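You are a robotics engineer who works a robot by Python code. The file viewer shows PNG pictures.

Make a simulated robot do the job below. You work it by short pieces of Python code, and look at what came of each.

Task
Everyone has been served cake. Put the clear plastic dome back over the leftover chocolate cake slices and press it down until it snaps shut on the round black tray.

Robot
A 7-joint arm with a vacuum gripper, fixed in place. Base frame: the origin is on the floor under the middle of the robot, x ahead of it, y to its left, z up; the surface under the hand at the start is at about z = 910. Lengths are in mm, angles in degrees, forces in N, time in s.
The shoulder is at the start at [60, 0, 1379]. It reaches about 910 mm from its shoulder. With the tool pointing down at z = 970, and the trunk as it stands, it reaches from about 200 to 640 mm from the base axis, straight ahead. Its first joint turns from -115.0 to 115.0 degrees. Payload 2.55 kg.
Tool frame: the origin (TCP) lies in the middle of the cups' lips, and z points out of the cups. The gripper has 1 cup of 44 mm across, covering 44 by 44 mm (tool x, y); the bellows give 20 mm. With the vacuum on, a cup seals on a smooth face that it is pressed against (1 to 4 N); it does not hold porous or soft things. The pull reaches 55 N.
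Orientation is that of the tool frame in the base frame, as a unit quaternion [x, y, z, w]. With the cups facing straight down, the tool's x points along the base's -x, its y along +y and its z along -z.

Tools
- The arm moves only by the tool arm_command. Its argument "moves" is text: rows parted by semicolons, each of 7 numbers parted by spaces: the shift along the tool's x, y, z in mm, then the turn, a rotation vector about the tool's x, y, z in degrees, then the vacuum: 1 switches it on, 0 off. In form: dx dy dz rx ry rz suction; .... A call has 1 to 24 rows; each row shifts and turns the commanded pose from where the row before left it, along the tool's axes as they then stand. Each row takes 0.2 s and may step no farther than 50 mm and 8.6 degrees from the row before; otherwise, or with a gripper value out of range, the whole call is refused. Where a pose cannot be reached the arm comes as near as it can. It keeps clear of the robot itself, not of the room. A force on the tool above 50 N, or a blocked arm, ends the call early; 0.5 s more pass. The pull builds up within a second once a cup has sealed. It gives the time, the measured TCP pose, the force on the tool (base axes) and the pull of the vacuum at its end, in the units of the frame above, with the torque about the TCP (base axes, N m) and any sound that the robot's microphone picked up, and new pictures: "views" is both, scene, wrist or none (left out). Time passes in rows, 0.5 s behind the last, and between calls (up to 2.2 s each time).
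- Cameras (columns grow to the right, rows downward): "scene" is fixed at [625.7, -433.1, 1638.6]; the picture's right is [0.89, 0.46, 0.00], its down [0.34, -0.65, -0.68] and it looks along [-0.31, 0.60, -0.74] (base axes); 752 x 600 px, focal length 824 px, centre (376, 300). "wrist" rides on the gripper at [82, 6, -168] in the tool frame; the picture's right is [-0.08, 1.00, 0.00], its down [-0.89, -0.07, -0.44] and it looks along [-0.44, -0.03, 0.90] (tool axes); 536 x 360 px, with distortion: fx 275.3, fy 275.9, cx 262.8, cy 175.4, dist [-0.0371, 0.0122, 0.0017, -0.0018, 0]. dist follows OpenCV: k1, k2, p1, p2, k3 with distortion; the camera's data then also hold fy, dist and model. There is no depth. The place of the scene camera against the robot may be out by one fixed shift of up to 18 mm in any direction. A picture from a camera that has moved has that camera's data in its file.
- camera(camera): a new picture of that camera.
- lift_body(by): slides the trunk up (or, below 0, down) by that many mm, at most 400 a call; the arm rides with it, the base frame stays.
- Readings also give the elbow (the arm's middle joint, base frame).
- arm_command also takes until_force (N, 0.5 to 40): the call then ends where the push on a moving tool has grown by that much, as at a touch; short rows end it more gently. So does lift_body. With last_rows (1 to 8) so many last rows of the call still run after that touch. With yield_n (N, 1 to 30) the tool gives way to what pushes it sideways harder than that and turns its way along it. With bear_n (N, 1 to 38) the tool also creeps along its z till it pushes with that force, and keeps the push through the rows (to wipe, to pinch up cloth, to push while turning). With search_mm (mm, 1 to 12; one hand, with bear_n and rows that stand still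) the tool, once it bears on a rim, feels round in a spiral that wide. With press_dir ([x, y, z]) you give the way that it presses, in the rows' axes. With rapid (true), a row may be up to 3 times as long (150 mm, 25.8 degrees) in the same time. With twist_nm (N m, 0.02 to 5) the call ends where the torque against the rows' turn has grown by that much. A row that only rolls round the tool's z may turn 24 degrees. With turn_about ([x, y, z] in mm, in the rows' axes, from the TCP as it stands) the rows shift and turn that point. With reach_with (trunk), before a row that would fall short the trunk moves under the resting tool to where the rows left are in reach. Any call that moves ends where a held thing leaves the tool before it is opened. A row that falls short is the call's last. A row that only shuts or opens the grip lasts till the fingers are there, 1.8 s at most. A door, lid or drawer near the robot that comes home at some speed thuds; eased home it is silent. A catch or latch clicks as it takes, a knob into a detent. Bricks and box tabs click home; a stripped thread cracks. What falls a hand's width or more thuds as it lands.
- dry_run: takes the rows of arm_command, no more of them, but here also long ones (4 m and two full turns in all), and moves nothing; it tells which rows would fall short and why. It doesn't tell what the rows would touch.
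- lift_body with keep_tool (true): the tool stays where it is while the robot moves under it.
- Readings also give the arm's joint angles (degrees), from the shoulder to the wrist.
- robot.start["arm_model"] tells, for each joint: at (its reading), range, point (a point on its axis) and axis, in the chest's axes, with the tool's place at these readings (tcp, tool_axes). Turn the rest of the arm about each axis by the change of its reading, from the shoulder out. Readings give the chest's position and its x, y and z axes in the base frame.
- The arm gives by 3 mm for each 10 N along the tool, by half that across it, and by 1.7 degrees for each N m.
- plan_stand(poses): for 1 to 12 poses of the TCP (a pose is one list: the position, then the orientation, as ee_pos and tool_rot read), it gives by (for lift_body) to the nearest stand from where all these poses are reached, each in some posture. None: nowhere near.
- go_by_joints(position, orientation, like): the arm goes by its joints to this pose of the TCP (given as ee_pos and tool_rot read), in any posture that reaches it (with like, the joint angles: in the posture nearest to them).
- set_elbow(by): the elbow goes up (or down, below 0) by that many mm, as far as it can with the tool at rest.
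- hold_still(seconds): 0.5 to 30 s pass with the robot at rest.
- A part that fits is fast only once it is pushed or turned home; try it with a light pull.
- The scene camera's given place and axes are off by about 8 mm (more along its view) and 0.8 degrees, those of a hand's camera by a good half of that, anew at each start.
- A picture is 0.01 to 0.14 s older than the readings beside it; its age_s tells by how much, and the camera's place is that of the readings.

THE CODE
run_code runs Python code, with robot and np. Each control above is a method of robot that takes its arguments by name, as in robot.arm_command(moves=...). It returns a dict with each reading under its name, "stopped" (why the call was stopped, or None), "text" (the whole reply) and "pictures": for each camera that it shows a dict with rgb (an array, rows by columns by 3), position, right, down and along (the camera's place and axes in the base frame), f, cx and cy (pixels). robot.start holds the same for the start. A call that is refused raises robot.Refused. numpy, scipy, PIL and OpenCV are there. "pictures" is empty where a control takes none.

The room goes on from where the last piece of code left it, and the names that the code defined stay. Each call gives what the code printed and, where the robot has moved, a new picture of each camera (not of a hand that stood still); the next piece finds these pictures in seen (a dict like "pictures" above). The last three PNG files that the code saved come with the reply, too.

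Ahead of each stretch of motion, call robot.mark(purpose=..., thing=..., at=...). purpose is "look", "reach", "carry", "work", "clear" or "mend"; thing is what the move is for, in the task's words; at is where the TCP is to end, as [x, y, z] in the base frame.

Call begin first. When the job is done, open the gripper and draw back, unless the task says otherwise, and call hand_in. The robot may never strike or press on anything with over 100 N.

Request:
begin()

```text
The code runs in /workdir/runs/start0.
clock: 0.0
ee_pos: [403.6, 28.4, 1105.1]
tool_rot: [-0.001, 1.0, -0.001, 0.001]
contact_force: [0.3, -0.7, -0.4]
torque: [0.01, -0.01, 0.04]
pull: 0.1
joint angles: [-4.6, 19.8, 11.1, 121.5, 0.0, 27.6, 4.6]
elbow: [225.7, 14.1, 1644.0]
trunk travel left (down, up): [-931.0, 59.0]
chest position: [2.2, 1.8, 1379.6]
chest axes: [[1.0, -0.0009, -0.0007], [0.0009, 1.0, -0.0012], [0.0007, 0.0012, 1.0]]
at 0 s; pictures: scene, wrist
```

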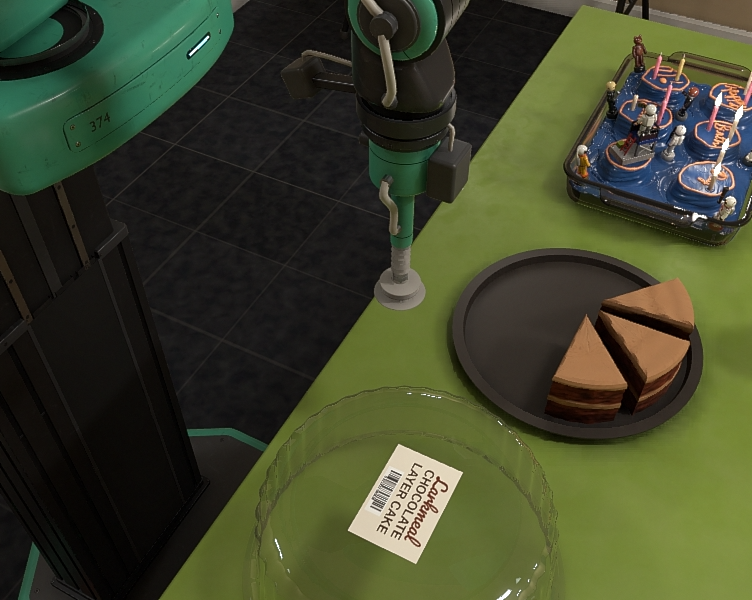

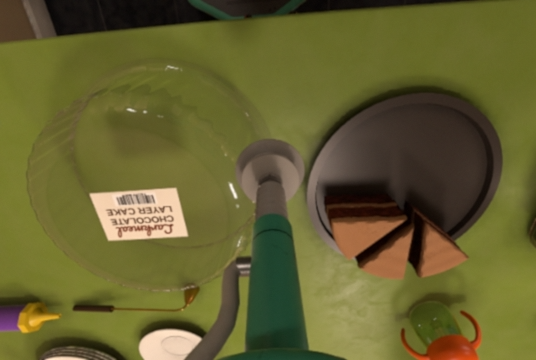

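```python
from PIL import Image
import cv2, json
S=robot.start
print(S.keys())
print(S['text'])
for k,p in S['pictures'].items():
    print(k,{a:b for a,b in p.items() if a!='rgb'})
    Image.fromarray(p['rgb']).save(k+'0.png')
print(S['arm_model'])
Image.fromarray(S['pictures']['scene']['rgb']).resize((1504,1200),Image.LANCZOS).save('s_big.png')
Image.fromarray(S['pictures']['wrist']['rgb']).resize((1608,1080),Image.LANCZOS).save('w_big.png')
```

```text
dict_keys(['stopped', 'text', 'clock', 'ee_pos', 'tool_rot', 'contact_force', 'torque', 'pull', 'joint angles', 'elbow', 'trunk travel left (down, up)', 'chest position', 'chest axes', 'pictures', 'arm_model'])
clock: 0.0
ee_pos: [403.6, 28.4, 1105.1]
tool_rot: [-0.001, 1.0, -0.001, 0.001]
contact_force: [0.3, -0.7, -0.4]
torque: [0.01, -0.01, 0.04]
pull: 0.1
joint angles: [-4.6, 19.8, 11.1, 121.5, 0.0, 27.6, 4.6]
elbow: [225.7, 14.1, 1644.0]
trunk travel left (down, up): [-931.0, 59.0]
chest position: [2.2, 1.8, 1379.6]
chest axes: [[1.0, -0.0009, -0.0007], [0.0009, 1.0, -0.0012], [0.0007, 0.0012, 1.0]]
scene {'position': array([ 625.7, -433.1, 1638.6]), 'right': array([0.8865, 0.4627, 0.    ]), 'down': array([ 0.3411, -0.6536, -0.6756]), 'along': array([-0.3126,  0.5989, -0.7373]), 'f': 824.2, 'cx': 376.0, 'cy': 300.0, 'age_s': 0.117}
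wrist {'position': array([ 320.4,   35.4, 1275.6]), 'right': array([ 0.0793,  0.9969, -0.0015]), 'down': array([ 0.8924, -0.0702,  0.4457]), 'along': array([ 0.4442, -0.0366, -0.8952]), 'f': 275.3, 'cx': 262.8, 'cy': 175.4, 'fy': 275.9, 'dist': array([-0.0371,  0.0122,  0.0017, -0.0018,  0.    ]), 'model': 'radial', 'age_s': 0.118}
{'at': [-4.63, 19.78, 11.1, 121.51, 0.02, 27.62, 4.55], 'range': [[-112.0, 112.0], [-18.0, 155.0], [-26.0, 95.0], [2.0, 147.0], [-164.0, 164.0], [-115.0, 55.0], [-172.0, 172.0]], 'point': [[59.1, -1.5, -99.7], [59.1, -1.7, 0.3], [111.9, 2.4, 147.9], [222.6, 11.3, 264.3], [301.0, 17.7, 191.2], [400.5, 26.0, 0.8], [400.6, 26.1, -69.2]], 'axis': [[0.0007, 0.0012, -1.0], [-0.0807, 0.9967, 0.0012], [-0.0807, 0.9967, 0.0012], [-0.0807, 0.9967, 0.0012], [0.4626, 0.0385, -0.8857], [-0.0804, 0.9968, 0.0013], [0.0006, 0.0014, -1.0]], 'slides': [False, False, False, False, False, False, False], 'tcp': [400.7, 26.4, -272.2], 'tool_axes': [[-1.0, -0.001, -0.0006], [-0.001, 1.0, 0.0014], [0.0006, 0.0014, -1.0]]}
at 0 s; pictures: wrist0.png, s_big.png, w_big.png
```

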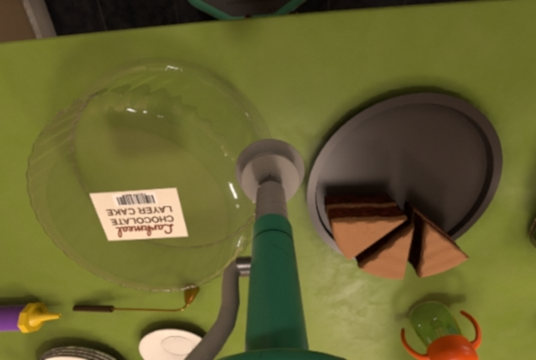

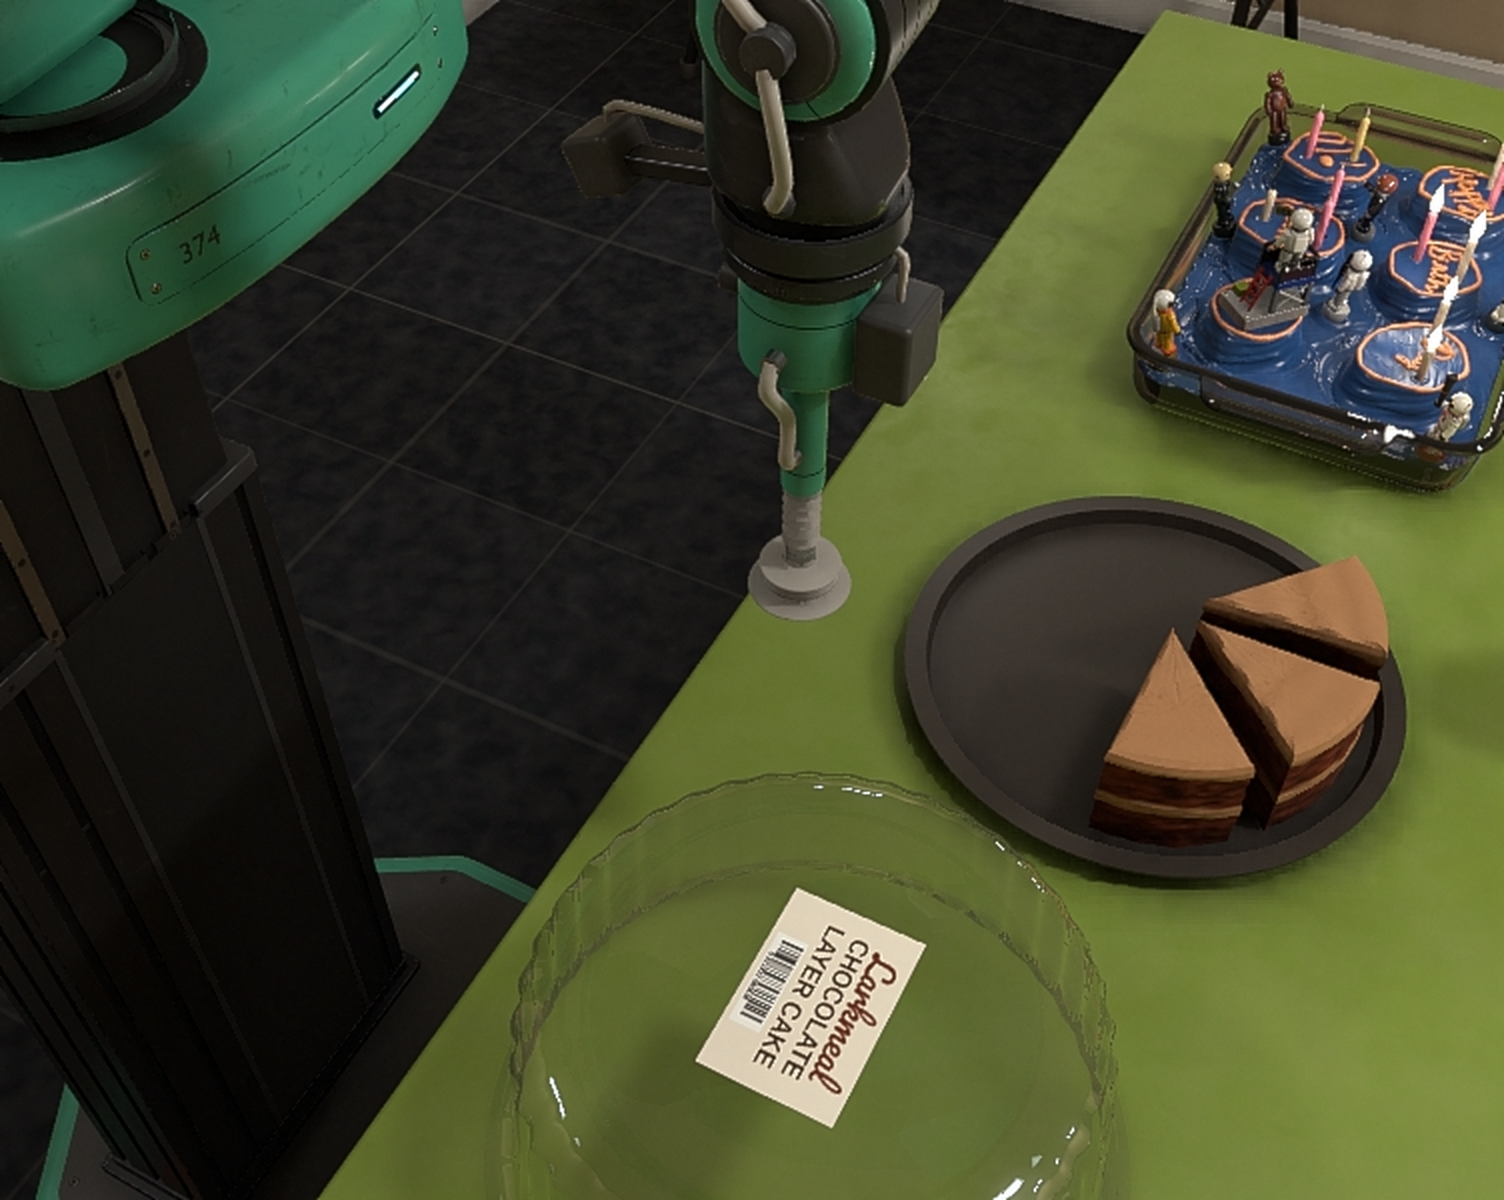

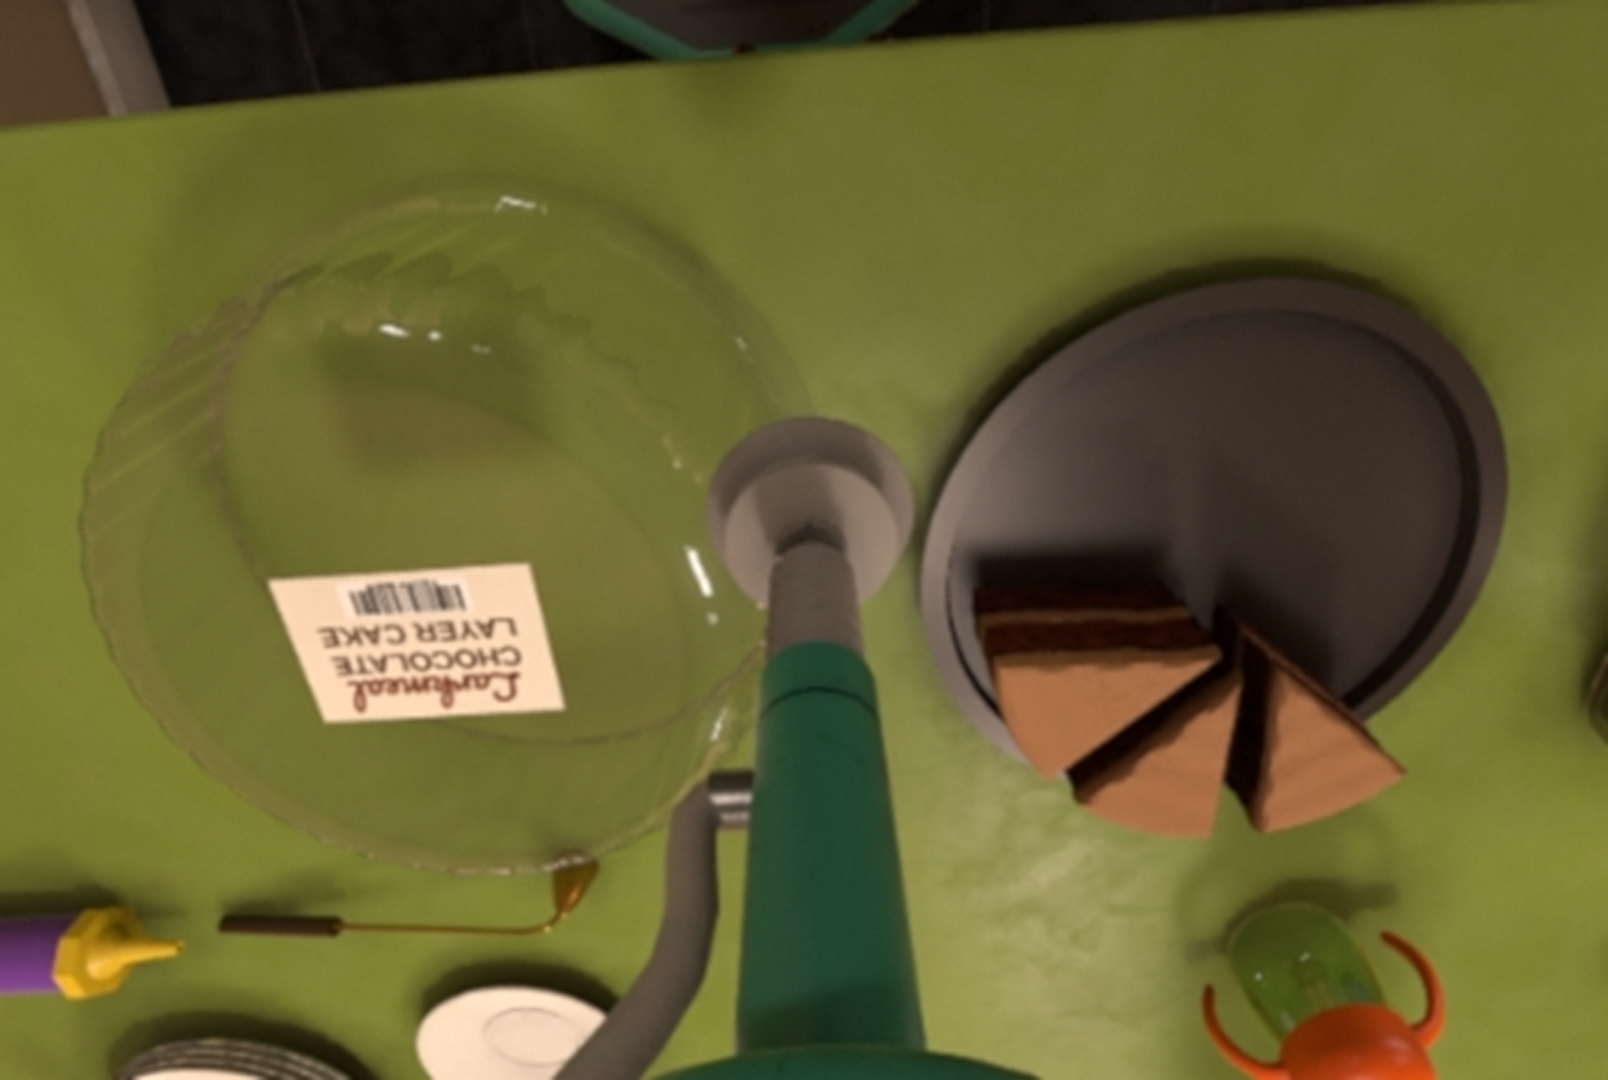

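```python
from scipy.optimize import least_squares
from scipy.spatial.transform import Rotation as Rot
def Kof(p): return np.array([[p['f'],0,p['cx']],[0,p.get('fy',p['f']),p['cy']],[0,0,1.]])
def Rof(p): 
    R=np.array([p['right'],p['down'],p['along']],float)
    u,s,vt=np.linalg.svd(R); return u@vt
def ray(p,uv):
    uv=np.array(uv,float).reshape(-1,1,2)
    n=cv2.undistortPoints(uv,Kof(p),np.array(p.get('dist',np.zeros(5)),float)).reshape(-1,2)
    d=np.c_[n,np.ones(len(n))]@Rof(p)
    return d/np.linalg.norm(d,axis=1,keepdims=True)
def proj(p,X):
    X=np.array(X,float).reshape(-1,3)
    c=(X-p['position'])@Rof(p).T
    uv,_=cv2.projectPoints(c,np.zeros(3),np.zeros(3),Kof(p),np.array(p.get('dist',np.zeros(5)),float))
    return uv.reshape(-1,2)
def onz(p,uv,z):
    d=ray(p,uv); t=(z-p['position'][2])/d[:,2]
    return p['position']+d*t[:,None]
def tri(obs):
    A=np.zeros((3,3));b=np.zeros(3)
    for p,uv in obs:
        d=ray(p,uv)[0];M=np.eye(3)-np.outer(d,d);A+=M;b+=M@p['position']
    X=np.linalg.solve(A,b)
    return X,[np.round(proj(p,X)[0]-uv,1) for p,uv in obs]
sc=S['pictures']['scene'];wr=S['pictures']['wrist']
ls=np.array([[798,887],[927,944],[833,1128],[696,1060]])/2-.25
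lw=np.array([[528,563],[566,709],[325,722],[269,579]])/3-1/3
L=[]
for a,b in zip(ls,lw):
    X,e=tri([(sc,a),(wr,b)]);L.append(X);print(X.round(1),e)
print(np.mean(L,0))
for a,b in [((1173,628),(1220,655)),((1356,557),(1405,772)),((1105,757),(995,660)),((1254,772),(1050,778))]:
    print(tri([(sc,np.array(a)/2-.25),(wr,np.array(b)/3-1/3)]))
print('tcp',proj(sc,S['ee_pos']),proj(wr,S['ee_pos']))
def crop(p,box,s,name,gam=1):
    im=p['rgb'] if isinstance(p,dict) else p
    x0,y0,x1,y1=box
    c=im[y0:y1,x0:x1].astype(float)
    c=(255*(c/255)**gam).astype(np.uint8)
    Image.fromarray(c).resize(((x1-x0)*s,(y1-y0)*s),Image.BICUBIC).save(name)
crop(sc,(220,360,600,600),4,'a.png')
crop(wr,(10,40,290,310),5,'b.png')
crop(sc,(360,220,720,460),4,'c.png',0.7)
```

```text
[ 457.8  -70.1 1014.5] [array([-1.2,  0.3]), array([0.7, 0.7])]
[ 521.4  -69.9 1016.2] [array([ 0.7, -0.3]), array([-0.4, -0.4])]
[ 520.6 -165.7 1018.4] [array([-1.5,  0.3]), array([0.8, 0.7])]
[ 457.  -165.1 1016.6] [array([-3.1,  0.3]), array([1.9, 1.6])]
[ 489.20754728 -117.69401016 1016.39817609]
(array([553.81497548, 211.81953867, 961.75198294]), [array([ 2.8, -3.6]), array([-3.4, -2. ])])
(array([629.26655667, 312.12075168, 965.3493254 ]), [array([ 2.9, -5.4]), array([-5.1, -2.6])])
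(array([550.36192288, 109.55724984, 959.67390878]), [array([ 2.7, -2.3]), array([-2.1, -1.6])])
(array([621.53458525, 137.16812103, 961.40522951]), [array([ 3.9, -4.2]), array([-3.3, -2.5])])
tcp [[394.56272579 281.06568756]] [[262.60793938 173.58173806]]
at 0 s; pictures: a.png, b.png, c.png
```

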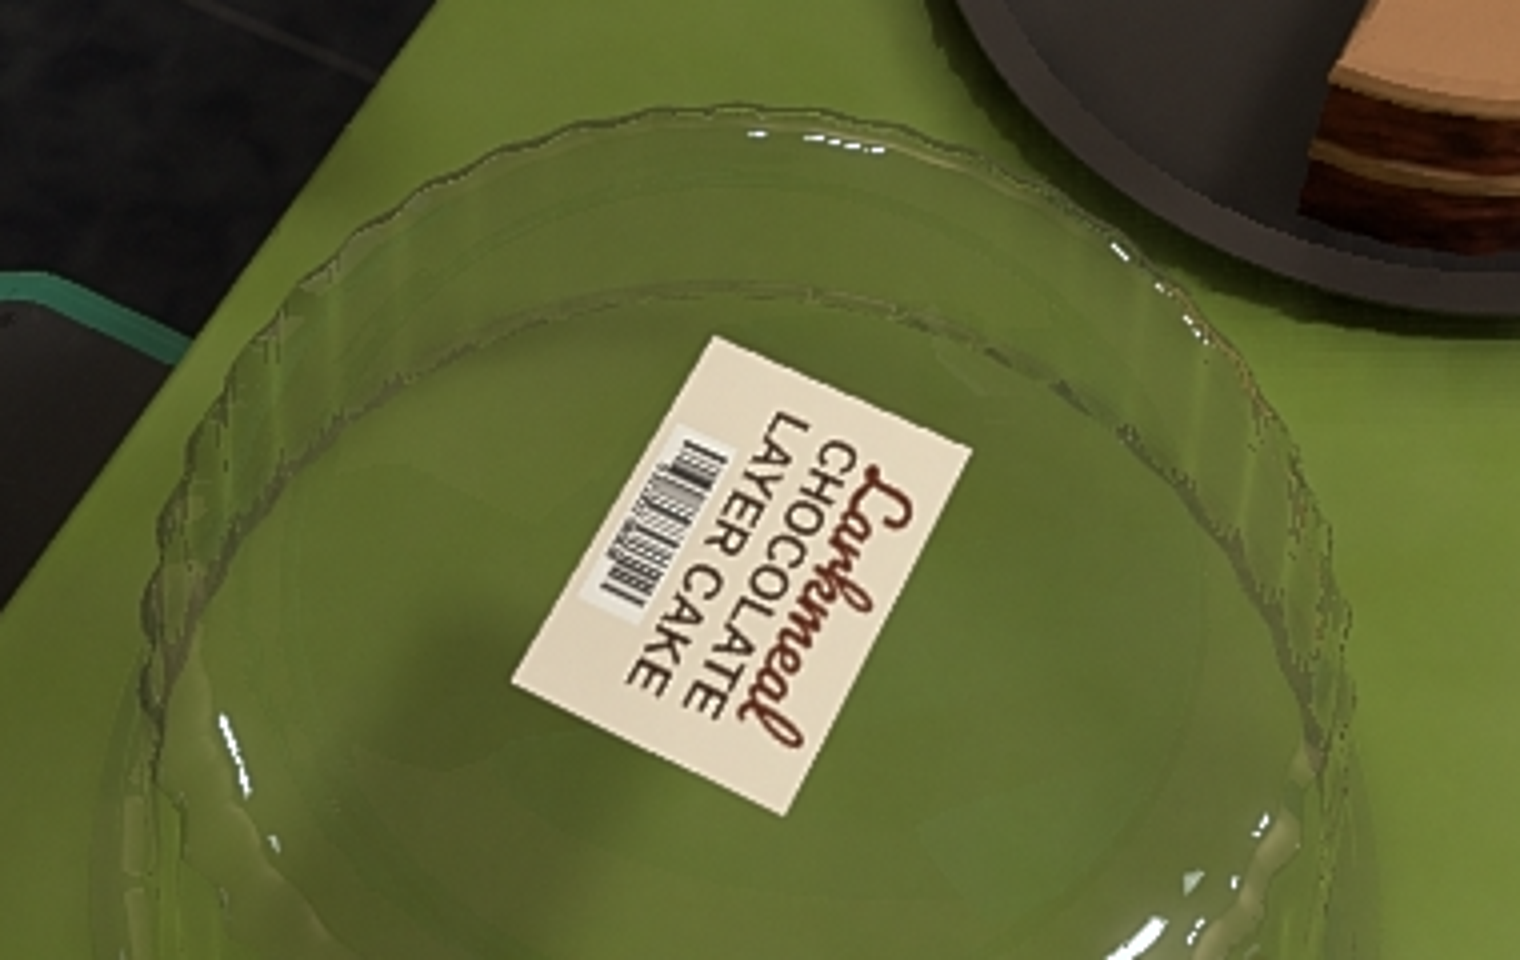

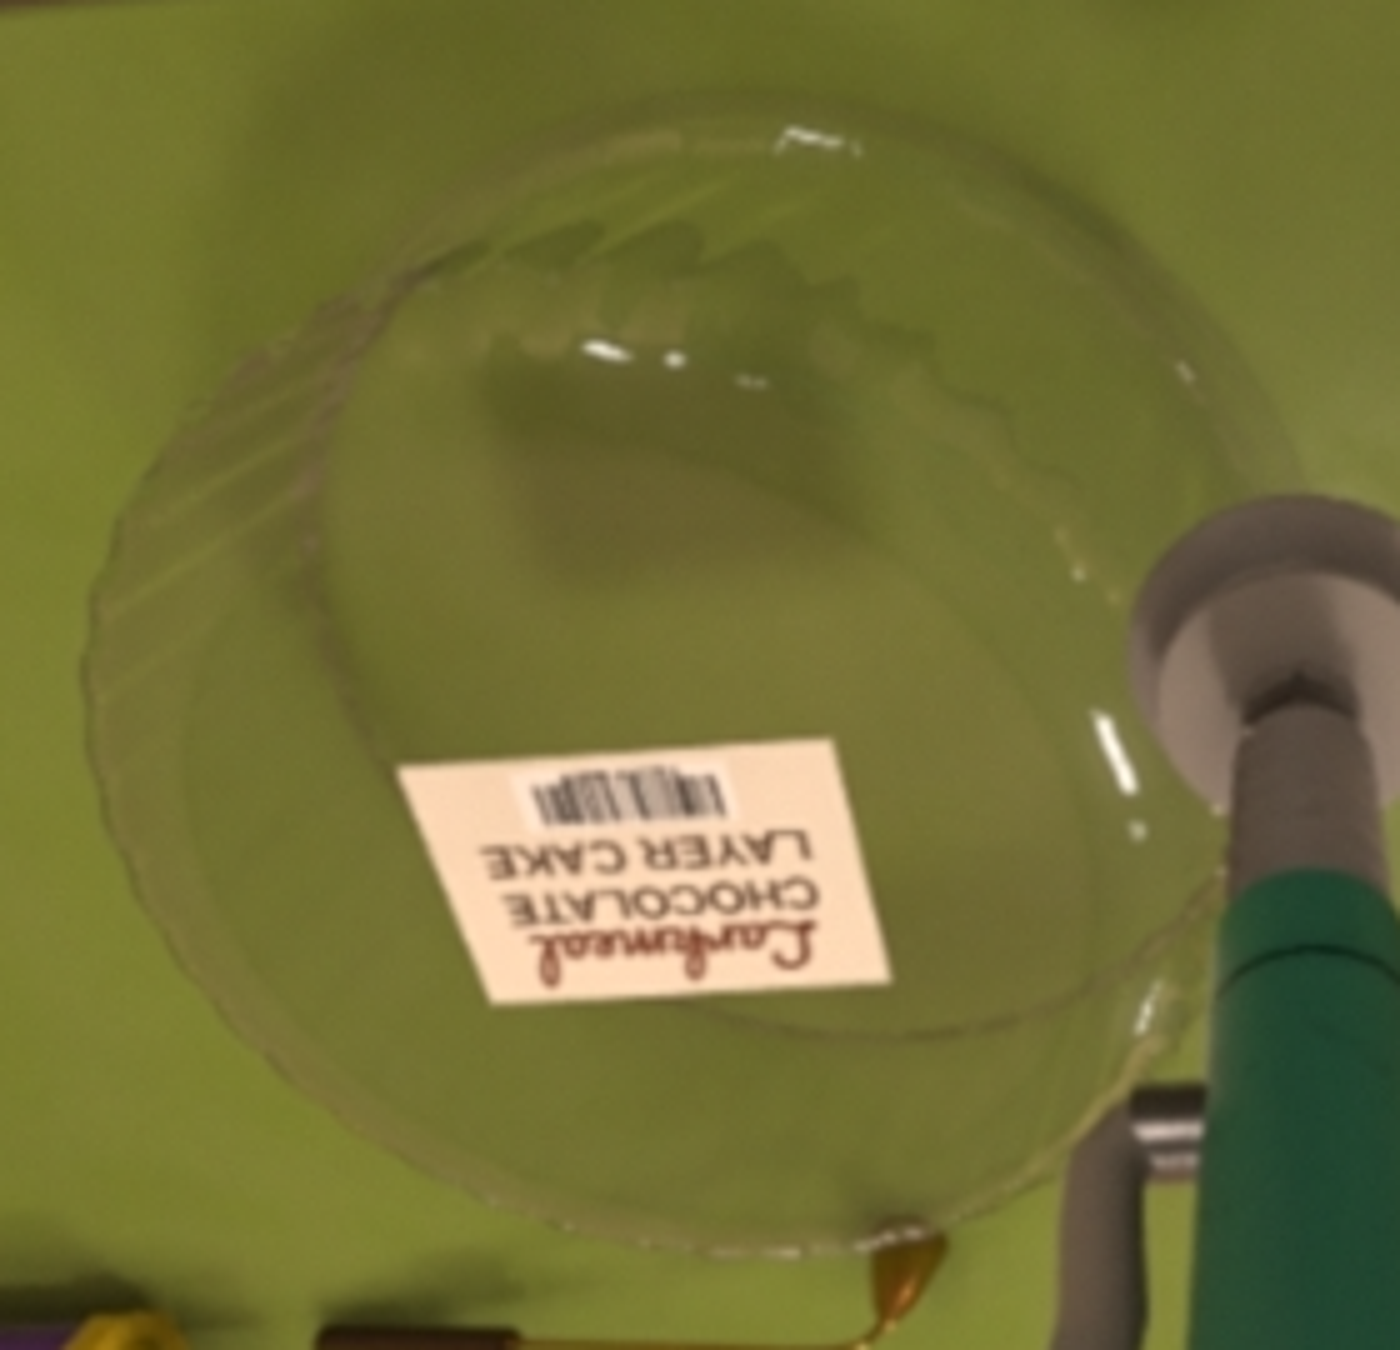

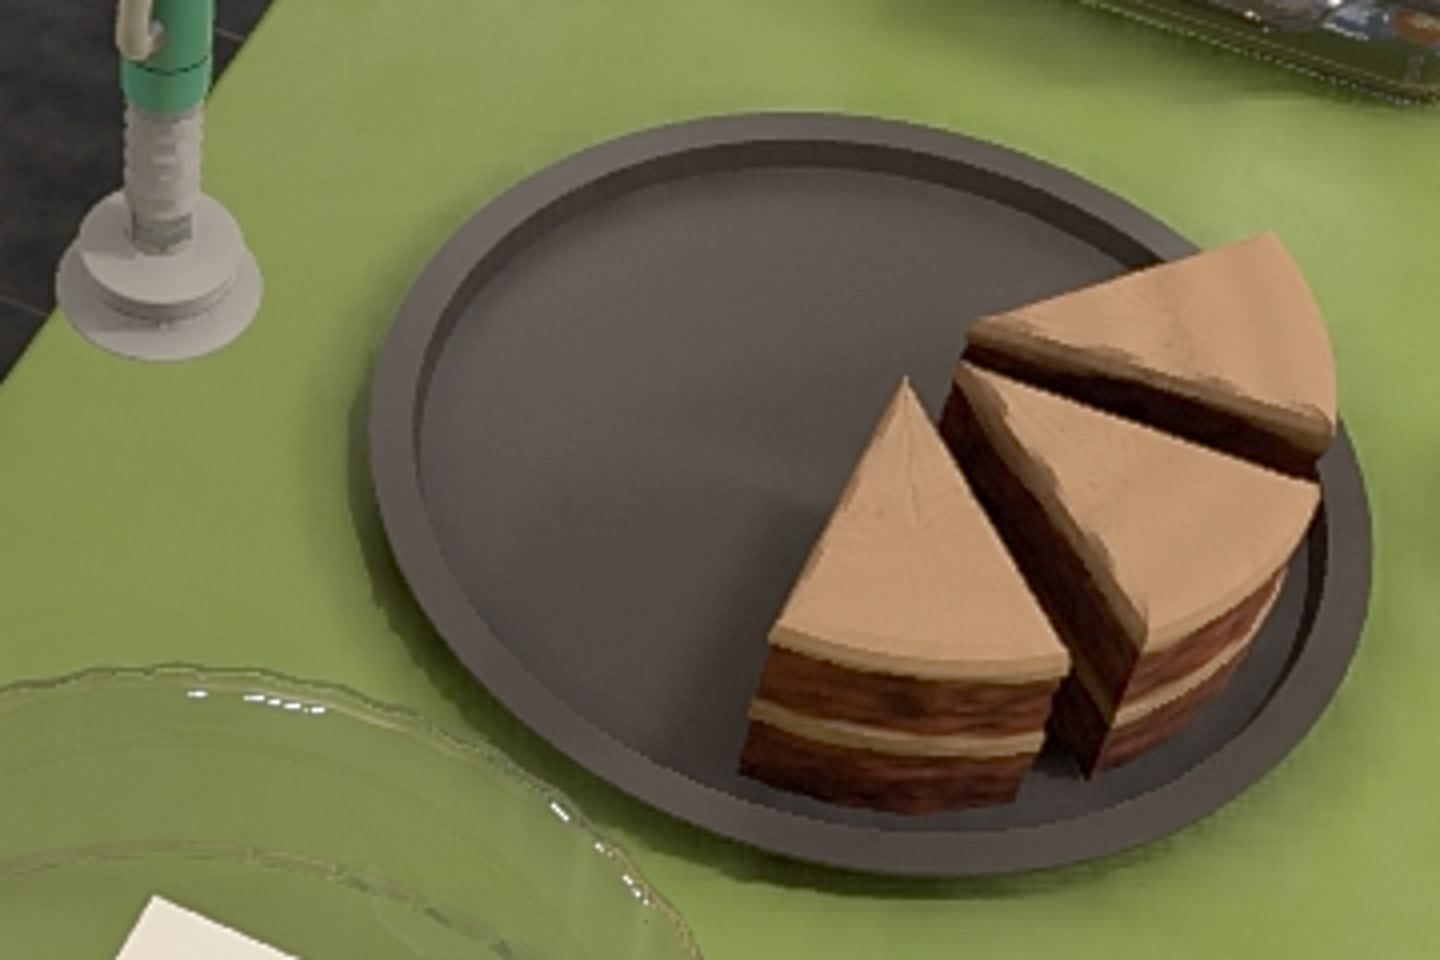

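```python
from scipy.ndimage import map_coordinates, gaussian_filter
def refine(p,pts,nrm,w=3,sig=0.7,minG=4):
    im=p['rgb'].astype(float)
    ims=[gaussian_filter(im[...,c],sig) for c in range(3)]
    s=np.arange(-w-1,w+1.01,.1);out=[]
    H,W=im.shape[:2]
    for q,n in zip(pts,nrm):
        P=q+s[:,None]*n
        if P[:,0].min()<1 or P[:,1].min()<1 or P[:,0].max()>W-2 or P[:,1].max()>H-2: continue
        v=np.stack([map_coordinates(c,[P[:,1],P[:,0]],order=1) for c in ims],1)
        g=np.linalg.norm(v[10:]-v[:-10],axis=1);ss=s[5:-5]
        g=gaussian_filter(g,3,mode='nearest')
        i=np.argmax(g)
        if i<3 or i>len(g)-4 or g[i]<minG: continue
        out.append(q+ss[i]*n)
    return np.array(out).reshape(-1,2)
def curve_ref(p,pts,keep=None,**k):
    t=np.gradient(pts,axis=0);t/=np.linalg.norm(t,axis=1,keepdims=True);n=np.c_[-t[:,1],t[:,0]]
    if keep is not None:
        m=np.array([keep(*q) for q in pts]);pts=pts[m];n=n[m]
    return refine(p,pts,n,**k)
def ell(pts,n=120):
    (cx,cy),(a,b),th=cv2.fitEllipse(np.array(pts,np.float32));th=np.radians(th)
    t=np.linspace(0,2*np.pi,n,endpoint=False)
    x=a/2*np.cos(t);y=b/2*np.sin(t)
    return np.c_[cx+x*np.cos(th)-y*np.sin(th),cy+x*np.sin(th)+y*np.cos(th)]
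def seg(a,b,n=20,m=.1):
    return np.array(a)+np.linspace(m,1-m,n)[:,None]*(np.array(b)-np.array(a))
def quad(p,c,w=2.5):
    c=np.array(c,float);ln=[]
    for i in range(4):
        e=curve_ref(p,seg(c[i],c[(i+1)%4]),w=w)
        n=cv2.undistortPoints(e.reshape(-1,1,2),Kof(p),np.array(p.get('dist',np.zeros(5)),float)).reshape(-1,2)
        m=n.mean(0);v=np.linalg.svd(n-m)[2][1];ln.append(np.r_[v,-v@m])
    o=[]
    for i in range(4):
        x=np.cross(ln[i-1],ln[i]);o.append(x/x[2])
    return cv2.projectPoints(np.array(o),np.zeros(3),np.zeros(3),Kof(p),np.array(p.get('dist',np.zeros(5)),float))[0].reshape(-1,2)
def show(p,sets,name,s=3,box=None,gam=1):
    im=p['rgb'];H,W=im.shape[:2]
    x0,y0,x1,y1=box or (0,0,W,H)
    im=(255*(im[y0:y1,x0:x1]/255.)**gam).astype(np.uint8)
    im=cv2.resize(im,None,fx=s,fy=s,interpolation=cv2.INTER_CUBIC)
    cols=[(255,0,0),(0,255,255),(255,255,0),(255,0,255),(0,0,255),(255,255,255)]
    for i,P in enumerate(sets):
        for q in P:
            if np.all(np.abs(q)<1e4): cv2.circle(im,(int(round((q[0]-x0+.5)*s-.5)),int(round((q[1]-y0+.5)*s-.5))),2,cols[i%6],-1)
    Image.fromarray(im).save(name)
def fc(P,o,s): return (np.array(P,float)+.5)/s-.5+np.array(o)
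E={}
E['s_lab']=quad(sc,ls);E['w_lab']=quad(wr,lw)
E['s_to']=curve_ref(sc,ell(fc([(371,430),(450,232),(800,112),(1100,197),(1371,550),(1300,740),(950,877),(600,770),(430,610)],(360,220),4)),keep=lambda u,v:not(u>655 and v<328),w=2)
E['s_ti']=curve_ref(sc,ell(fc([(414,430),(500,238),(800,139),(1100,232),(1328,550),(1260,722),(950,832),(620,735)],(360,220),4)),keep=lambda u,v:(u<640 and v<335) or (u>672 and v>360),w=1.5,minG=2)
E['s_cup']=curve_ref(sc,ell(fc([(57,285),(80,333),(160,360),(240,332),(262,285),(245,245),(75,243)],(360,220),4),50),keep=lambda u,v:v>283,w=2)
E['s_edge']=curve_ref(sc,np.r_[seg((160,599),(243,483),15,0),seg((300,405),(370,305),15,0),seg((475,156),(580,11),20,0)],w=4)
E['w_to']=curve_ref(wr,ell(fc([(921,590),(985,425),(1130,310),(1290,278),(1450,345),(1507,480),(1465,620),(1380,712),(960,705)],(0,0),3)),keep=lambda u,v:not(v>236 and u>328),w=2.5)
E['w_cup']=curve_ref(wr,ell(fc([(708,515),(740,443),(810,417),(880,440),(913,510),(722,565),(903,555)],(0,0),3),50),keep=lambda u,v:v<180,w=2)
E['w_edge']=curve_ref(wr,np.r_[seg((60,35),(205,21),15,0),seg((300,13),(480,1),15,0)],w=3)
show(sc,[E[k] for k in E if k[0]=='s'],'a.png',2)
show(wr,[E[k] for k in E if k[0]=='w'],'b.png',3)
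```

```text
at 0 s; pictures: a.png, b.png
```

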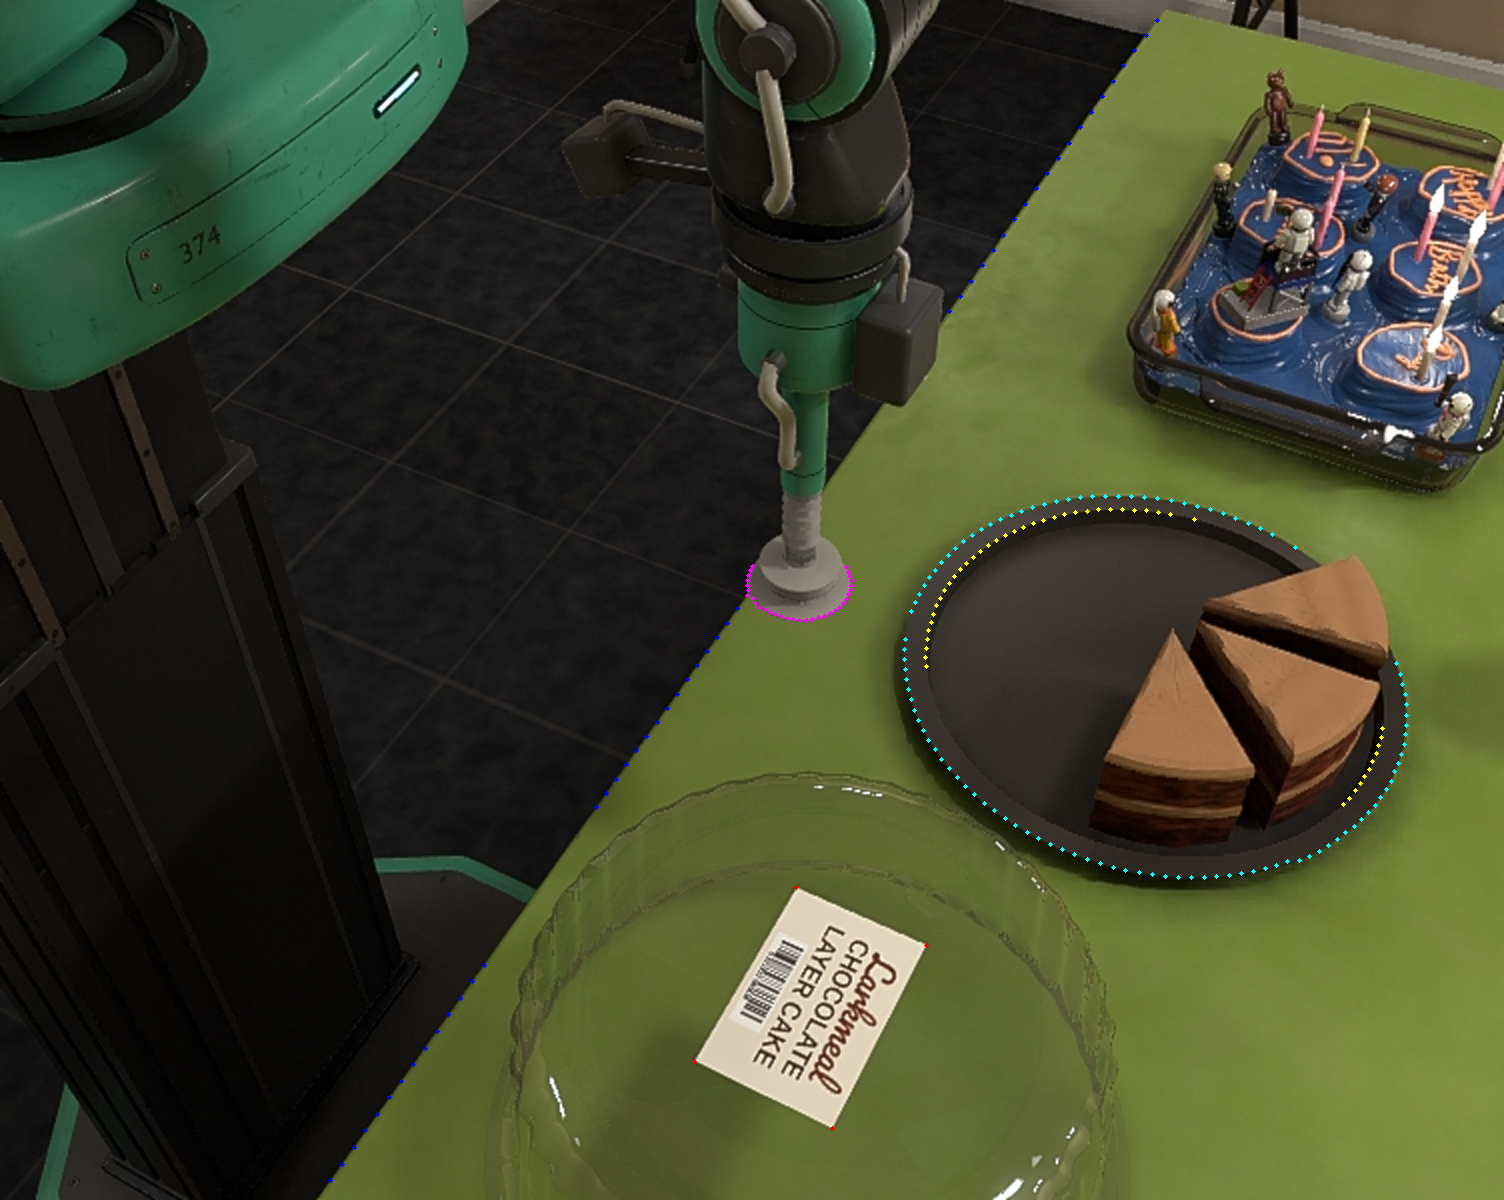

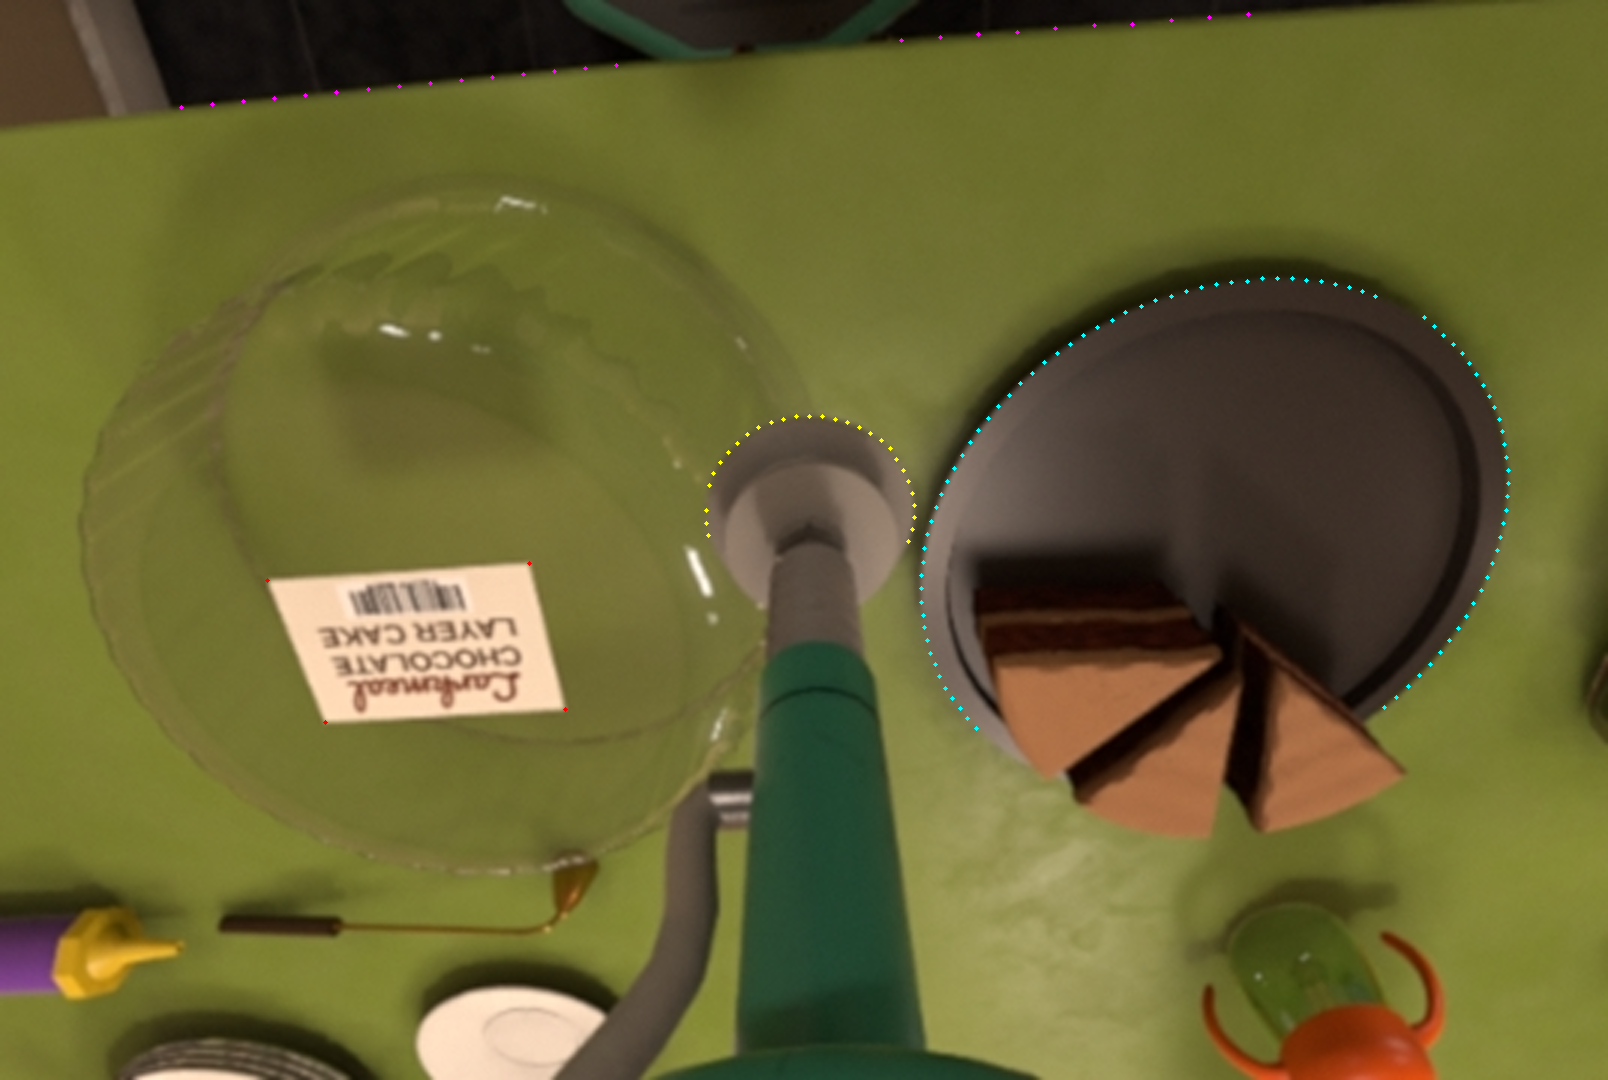

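```python
def corr(p,c):
    R=Rof(p);q=dict(p)
    q['position']=p['position']+np.array(c[:3])@R
    R2=Rot.from_rotvec(np.radians(c[3:6])).as_matrix()@R
    q['right'],q['down'],q['along']=R2
    return q
def circ(c,r,n=90,Rm=None):
    t=np.linspace(0,2*np.pi,n,endpoint=False);P=np.c_[r*np.cos(t),r*np.sin(t),0*t]
    if Rm is not None:P=P@Rm.T
    return P+np.array(c)
def cres(p,uv,c,r):
    X=onz(p,uv,c[2]);d=X-np.array(c);rad=np.linalg.norm(d,axis=1);Y=np.array(c)+d*(r/rad)[:,None]
    T=np.c_[-d[:,1],d[:,0],0*rad]/rad[:,None]
    a=proj(p,Y);t=proj(p,Y+T)-a;t/=np.linalg.norm(t,axis=1,keepdims=True)
    e=uv-a;return e[:,0]*t[:,1]-e[:,1]*t[:,0]
def lres(p,uv,x0,sl,z):
    X=onz(p,uv,z);Y=X.copy();Y[:,0]=x0+sl*X[:,1]
    a=proj(p,Y);t=proj(p,Y+[sl,1,0])-a;t/=np.linalg.norm(t,axis=1,keepdims=True)
    e=uv-a;return e[:,0]*t[:,1]-e[:,1]*t[:,0]
def labc(l):
    x,y,z,a,w,h=l;a=np.radians(a)
    P=np.array([[-w,h],[w,h],[w,-h],[-w,-h]])/2
    P=P@np.array([[np.cos(a),np.sin(a)],[-np.sin(a),np.cos(a)]])
    return np.c_[P+[x,y],[z]*4]
tips=[(fc((906,375),(360,220),4),fc((1221,654),(0,0),3)),(fc((1271,231),(360,220),4),fc((1406,772),(0,0),3))]
views=[dict(k='s',p=sc,lab=E['s_lab'],to=E['s_to'],ti=E['s_ti'],cup=E['s_cup'],edge=E['s_edge'],tcp=np.array(S['ee_pos'])),
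       dict(k='w',p=wr,lab=E['w_lab'],to=E['w_to'],cup=E['w_cup'],edge=E['w_edge'],tcp=np.array(S['ee_pos']))]
def res(x,verbose=False):
    cs,cw,l,t,e,cup=x[:6],x[6:12],x[12:18],x[18:23],x[23:26],x[26:28]
    r=[cs/[10,10,12,.6,.6,.6],cw/[3,3,4,.4,.4,.4],[(e[2]-910)/5,(cup[0]-22)/1,cup[1]/2]]
    for v in views:
        p=corr(v['p'],cs if v['k']=='s' else cw);d={}
        if 'lab' in v:d['lab']=((proj(p,labc(l))-v['lab']).ravel(),.35)
        if 'to' in v:d['to']=(cres(p,v['to'],t[:3],t[3]),1.2)
        if 'ti' in v:d['ti']=(cres(p,v['ti'],t[:3],t[4]),1.2)
        if 'cup' in v:d['cup']=(cres(p,v['cup'],v['tcp']+[0,0,cup[1]],cup[0]),1.5)
        if 'edge' in v:d['edge']=(lres(p,v['edge'],*e),2)
        for k,(a,s) in d.items():
            r.append(a/s)
            if verbose:print(v['k'],k,np.sqrt(np.mean(a**2)).round(2),end='; ')
    ps,pw=corr(sc,cs),corr(wr,cw)
    for a,b in tips:
        d1=ray(ps,a)[0];d2=ray(pw,b)[0];n=np.cross(d1,d2);n/=np.linalg.norm(n)
        r.append([n@(ps['position']-pw['position'])/1.5])
    return np.concatenate(r)
x0=np.r_[np.zeros(12),489,-118,1016,0,64,96,530,210,920,140,128,300,0,910,22,0]
def fit():
    global X,sol
    sol=least_squares(res,x0,loss='soft_l1');X=sol.x
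    sd=np.sqrt(np.diag(np.linalg.inv(sol.jac.T@sol.jac)))
    res(X,True);print()
    for n,a,b in [('cs',0,6),('cw',6,12),('lab',12,18),('tray',18,23),('edge',23,26),('cup',26,28)]: print(n,X[a:b].round(2),sd[a:b].round(2))
np.set_printoptions(suppress=True,linewidth=160)
fit()
ps,pw=corr(sc,X[:6]),corr(wr,X[6:12])
for a,b in tips:print(tri([(ps,a),(pw,b)]))
c=X[12:15];zt=X[25]
sets=lambda p:[proj(p,circ([c[0],c[1],zt],X[21]+4)),proj(p,circ([c[0],c[1],c[2]-15],X[21]-10)),proj(p,circ(c,100))]
show(ps,sets(ps),'a.png',4,(220,360,600,600));show(pw,sets(pw),'b.png',5,(10,40,290,310))
```

```text
s lab 0.05; s to 0.22; s ti 0.16; s cup 0.37; s edge 0.14; w lab 0.06; w to 0.18; w cup 0.2; w edge 0.16; 
cs [ -4.42 -10.67   1.99   0.11  -0.03  -0.11] [ 3.34  2.46 11.05  0.15  0.26  0.28]
cw [-3.86  1.84  6.96 -0.02  0.2   0.14] [0.69 1.21 3.33 0.2  0.2  0.31]
lab [ 483.17 -115.08 1026.48   -0.1    61.85   92.5 ] [1.52 2.25 2.74 0.37 0.96 1.41]
tray [538.91 218.15 920.72 141.22 128.83] [2.4  3.1  3.91 2.13 1.96]
edge [299.69   0.   903.99] [1.81 0.01 4.42]
cup [23.01  1.04] [0.4 2.2]
(array([546.26431613, 200.91406543, 975.79363129]), [array([-0.2,  0.3]), array([0.3, 0.2])])
(array([620.83231255, 299.91609695, 976.76545802]), [array([-0.,  0.]), array([0., 0.])])
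at 0 s; pictures: a.png, b.png
```

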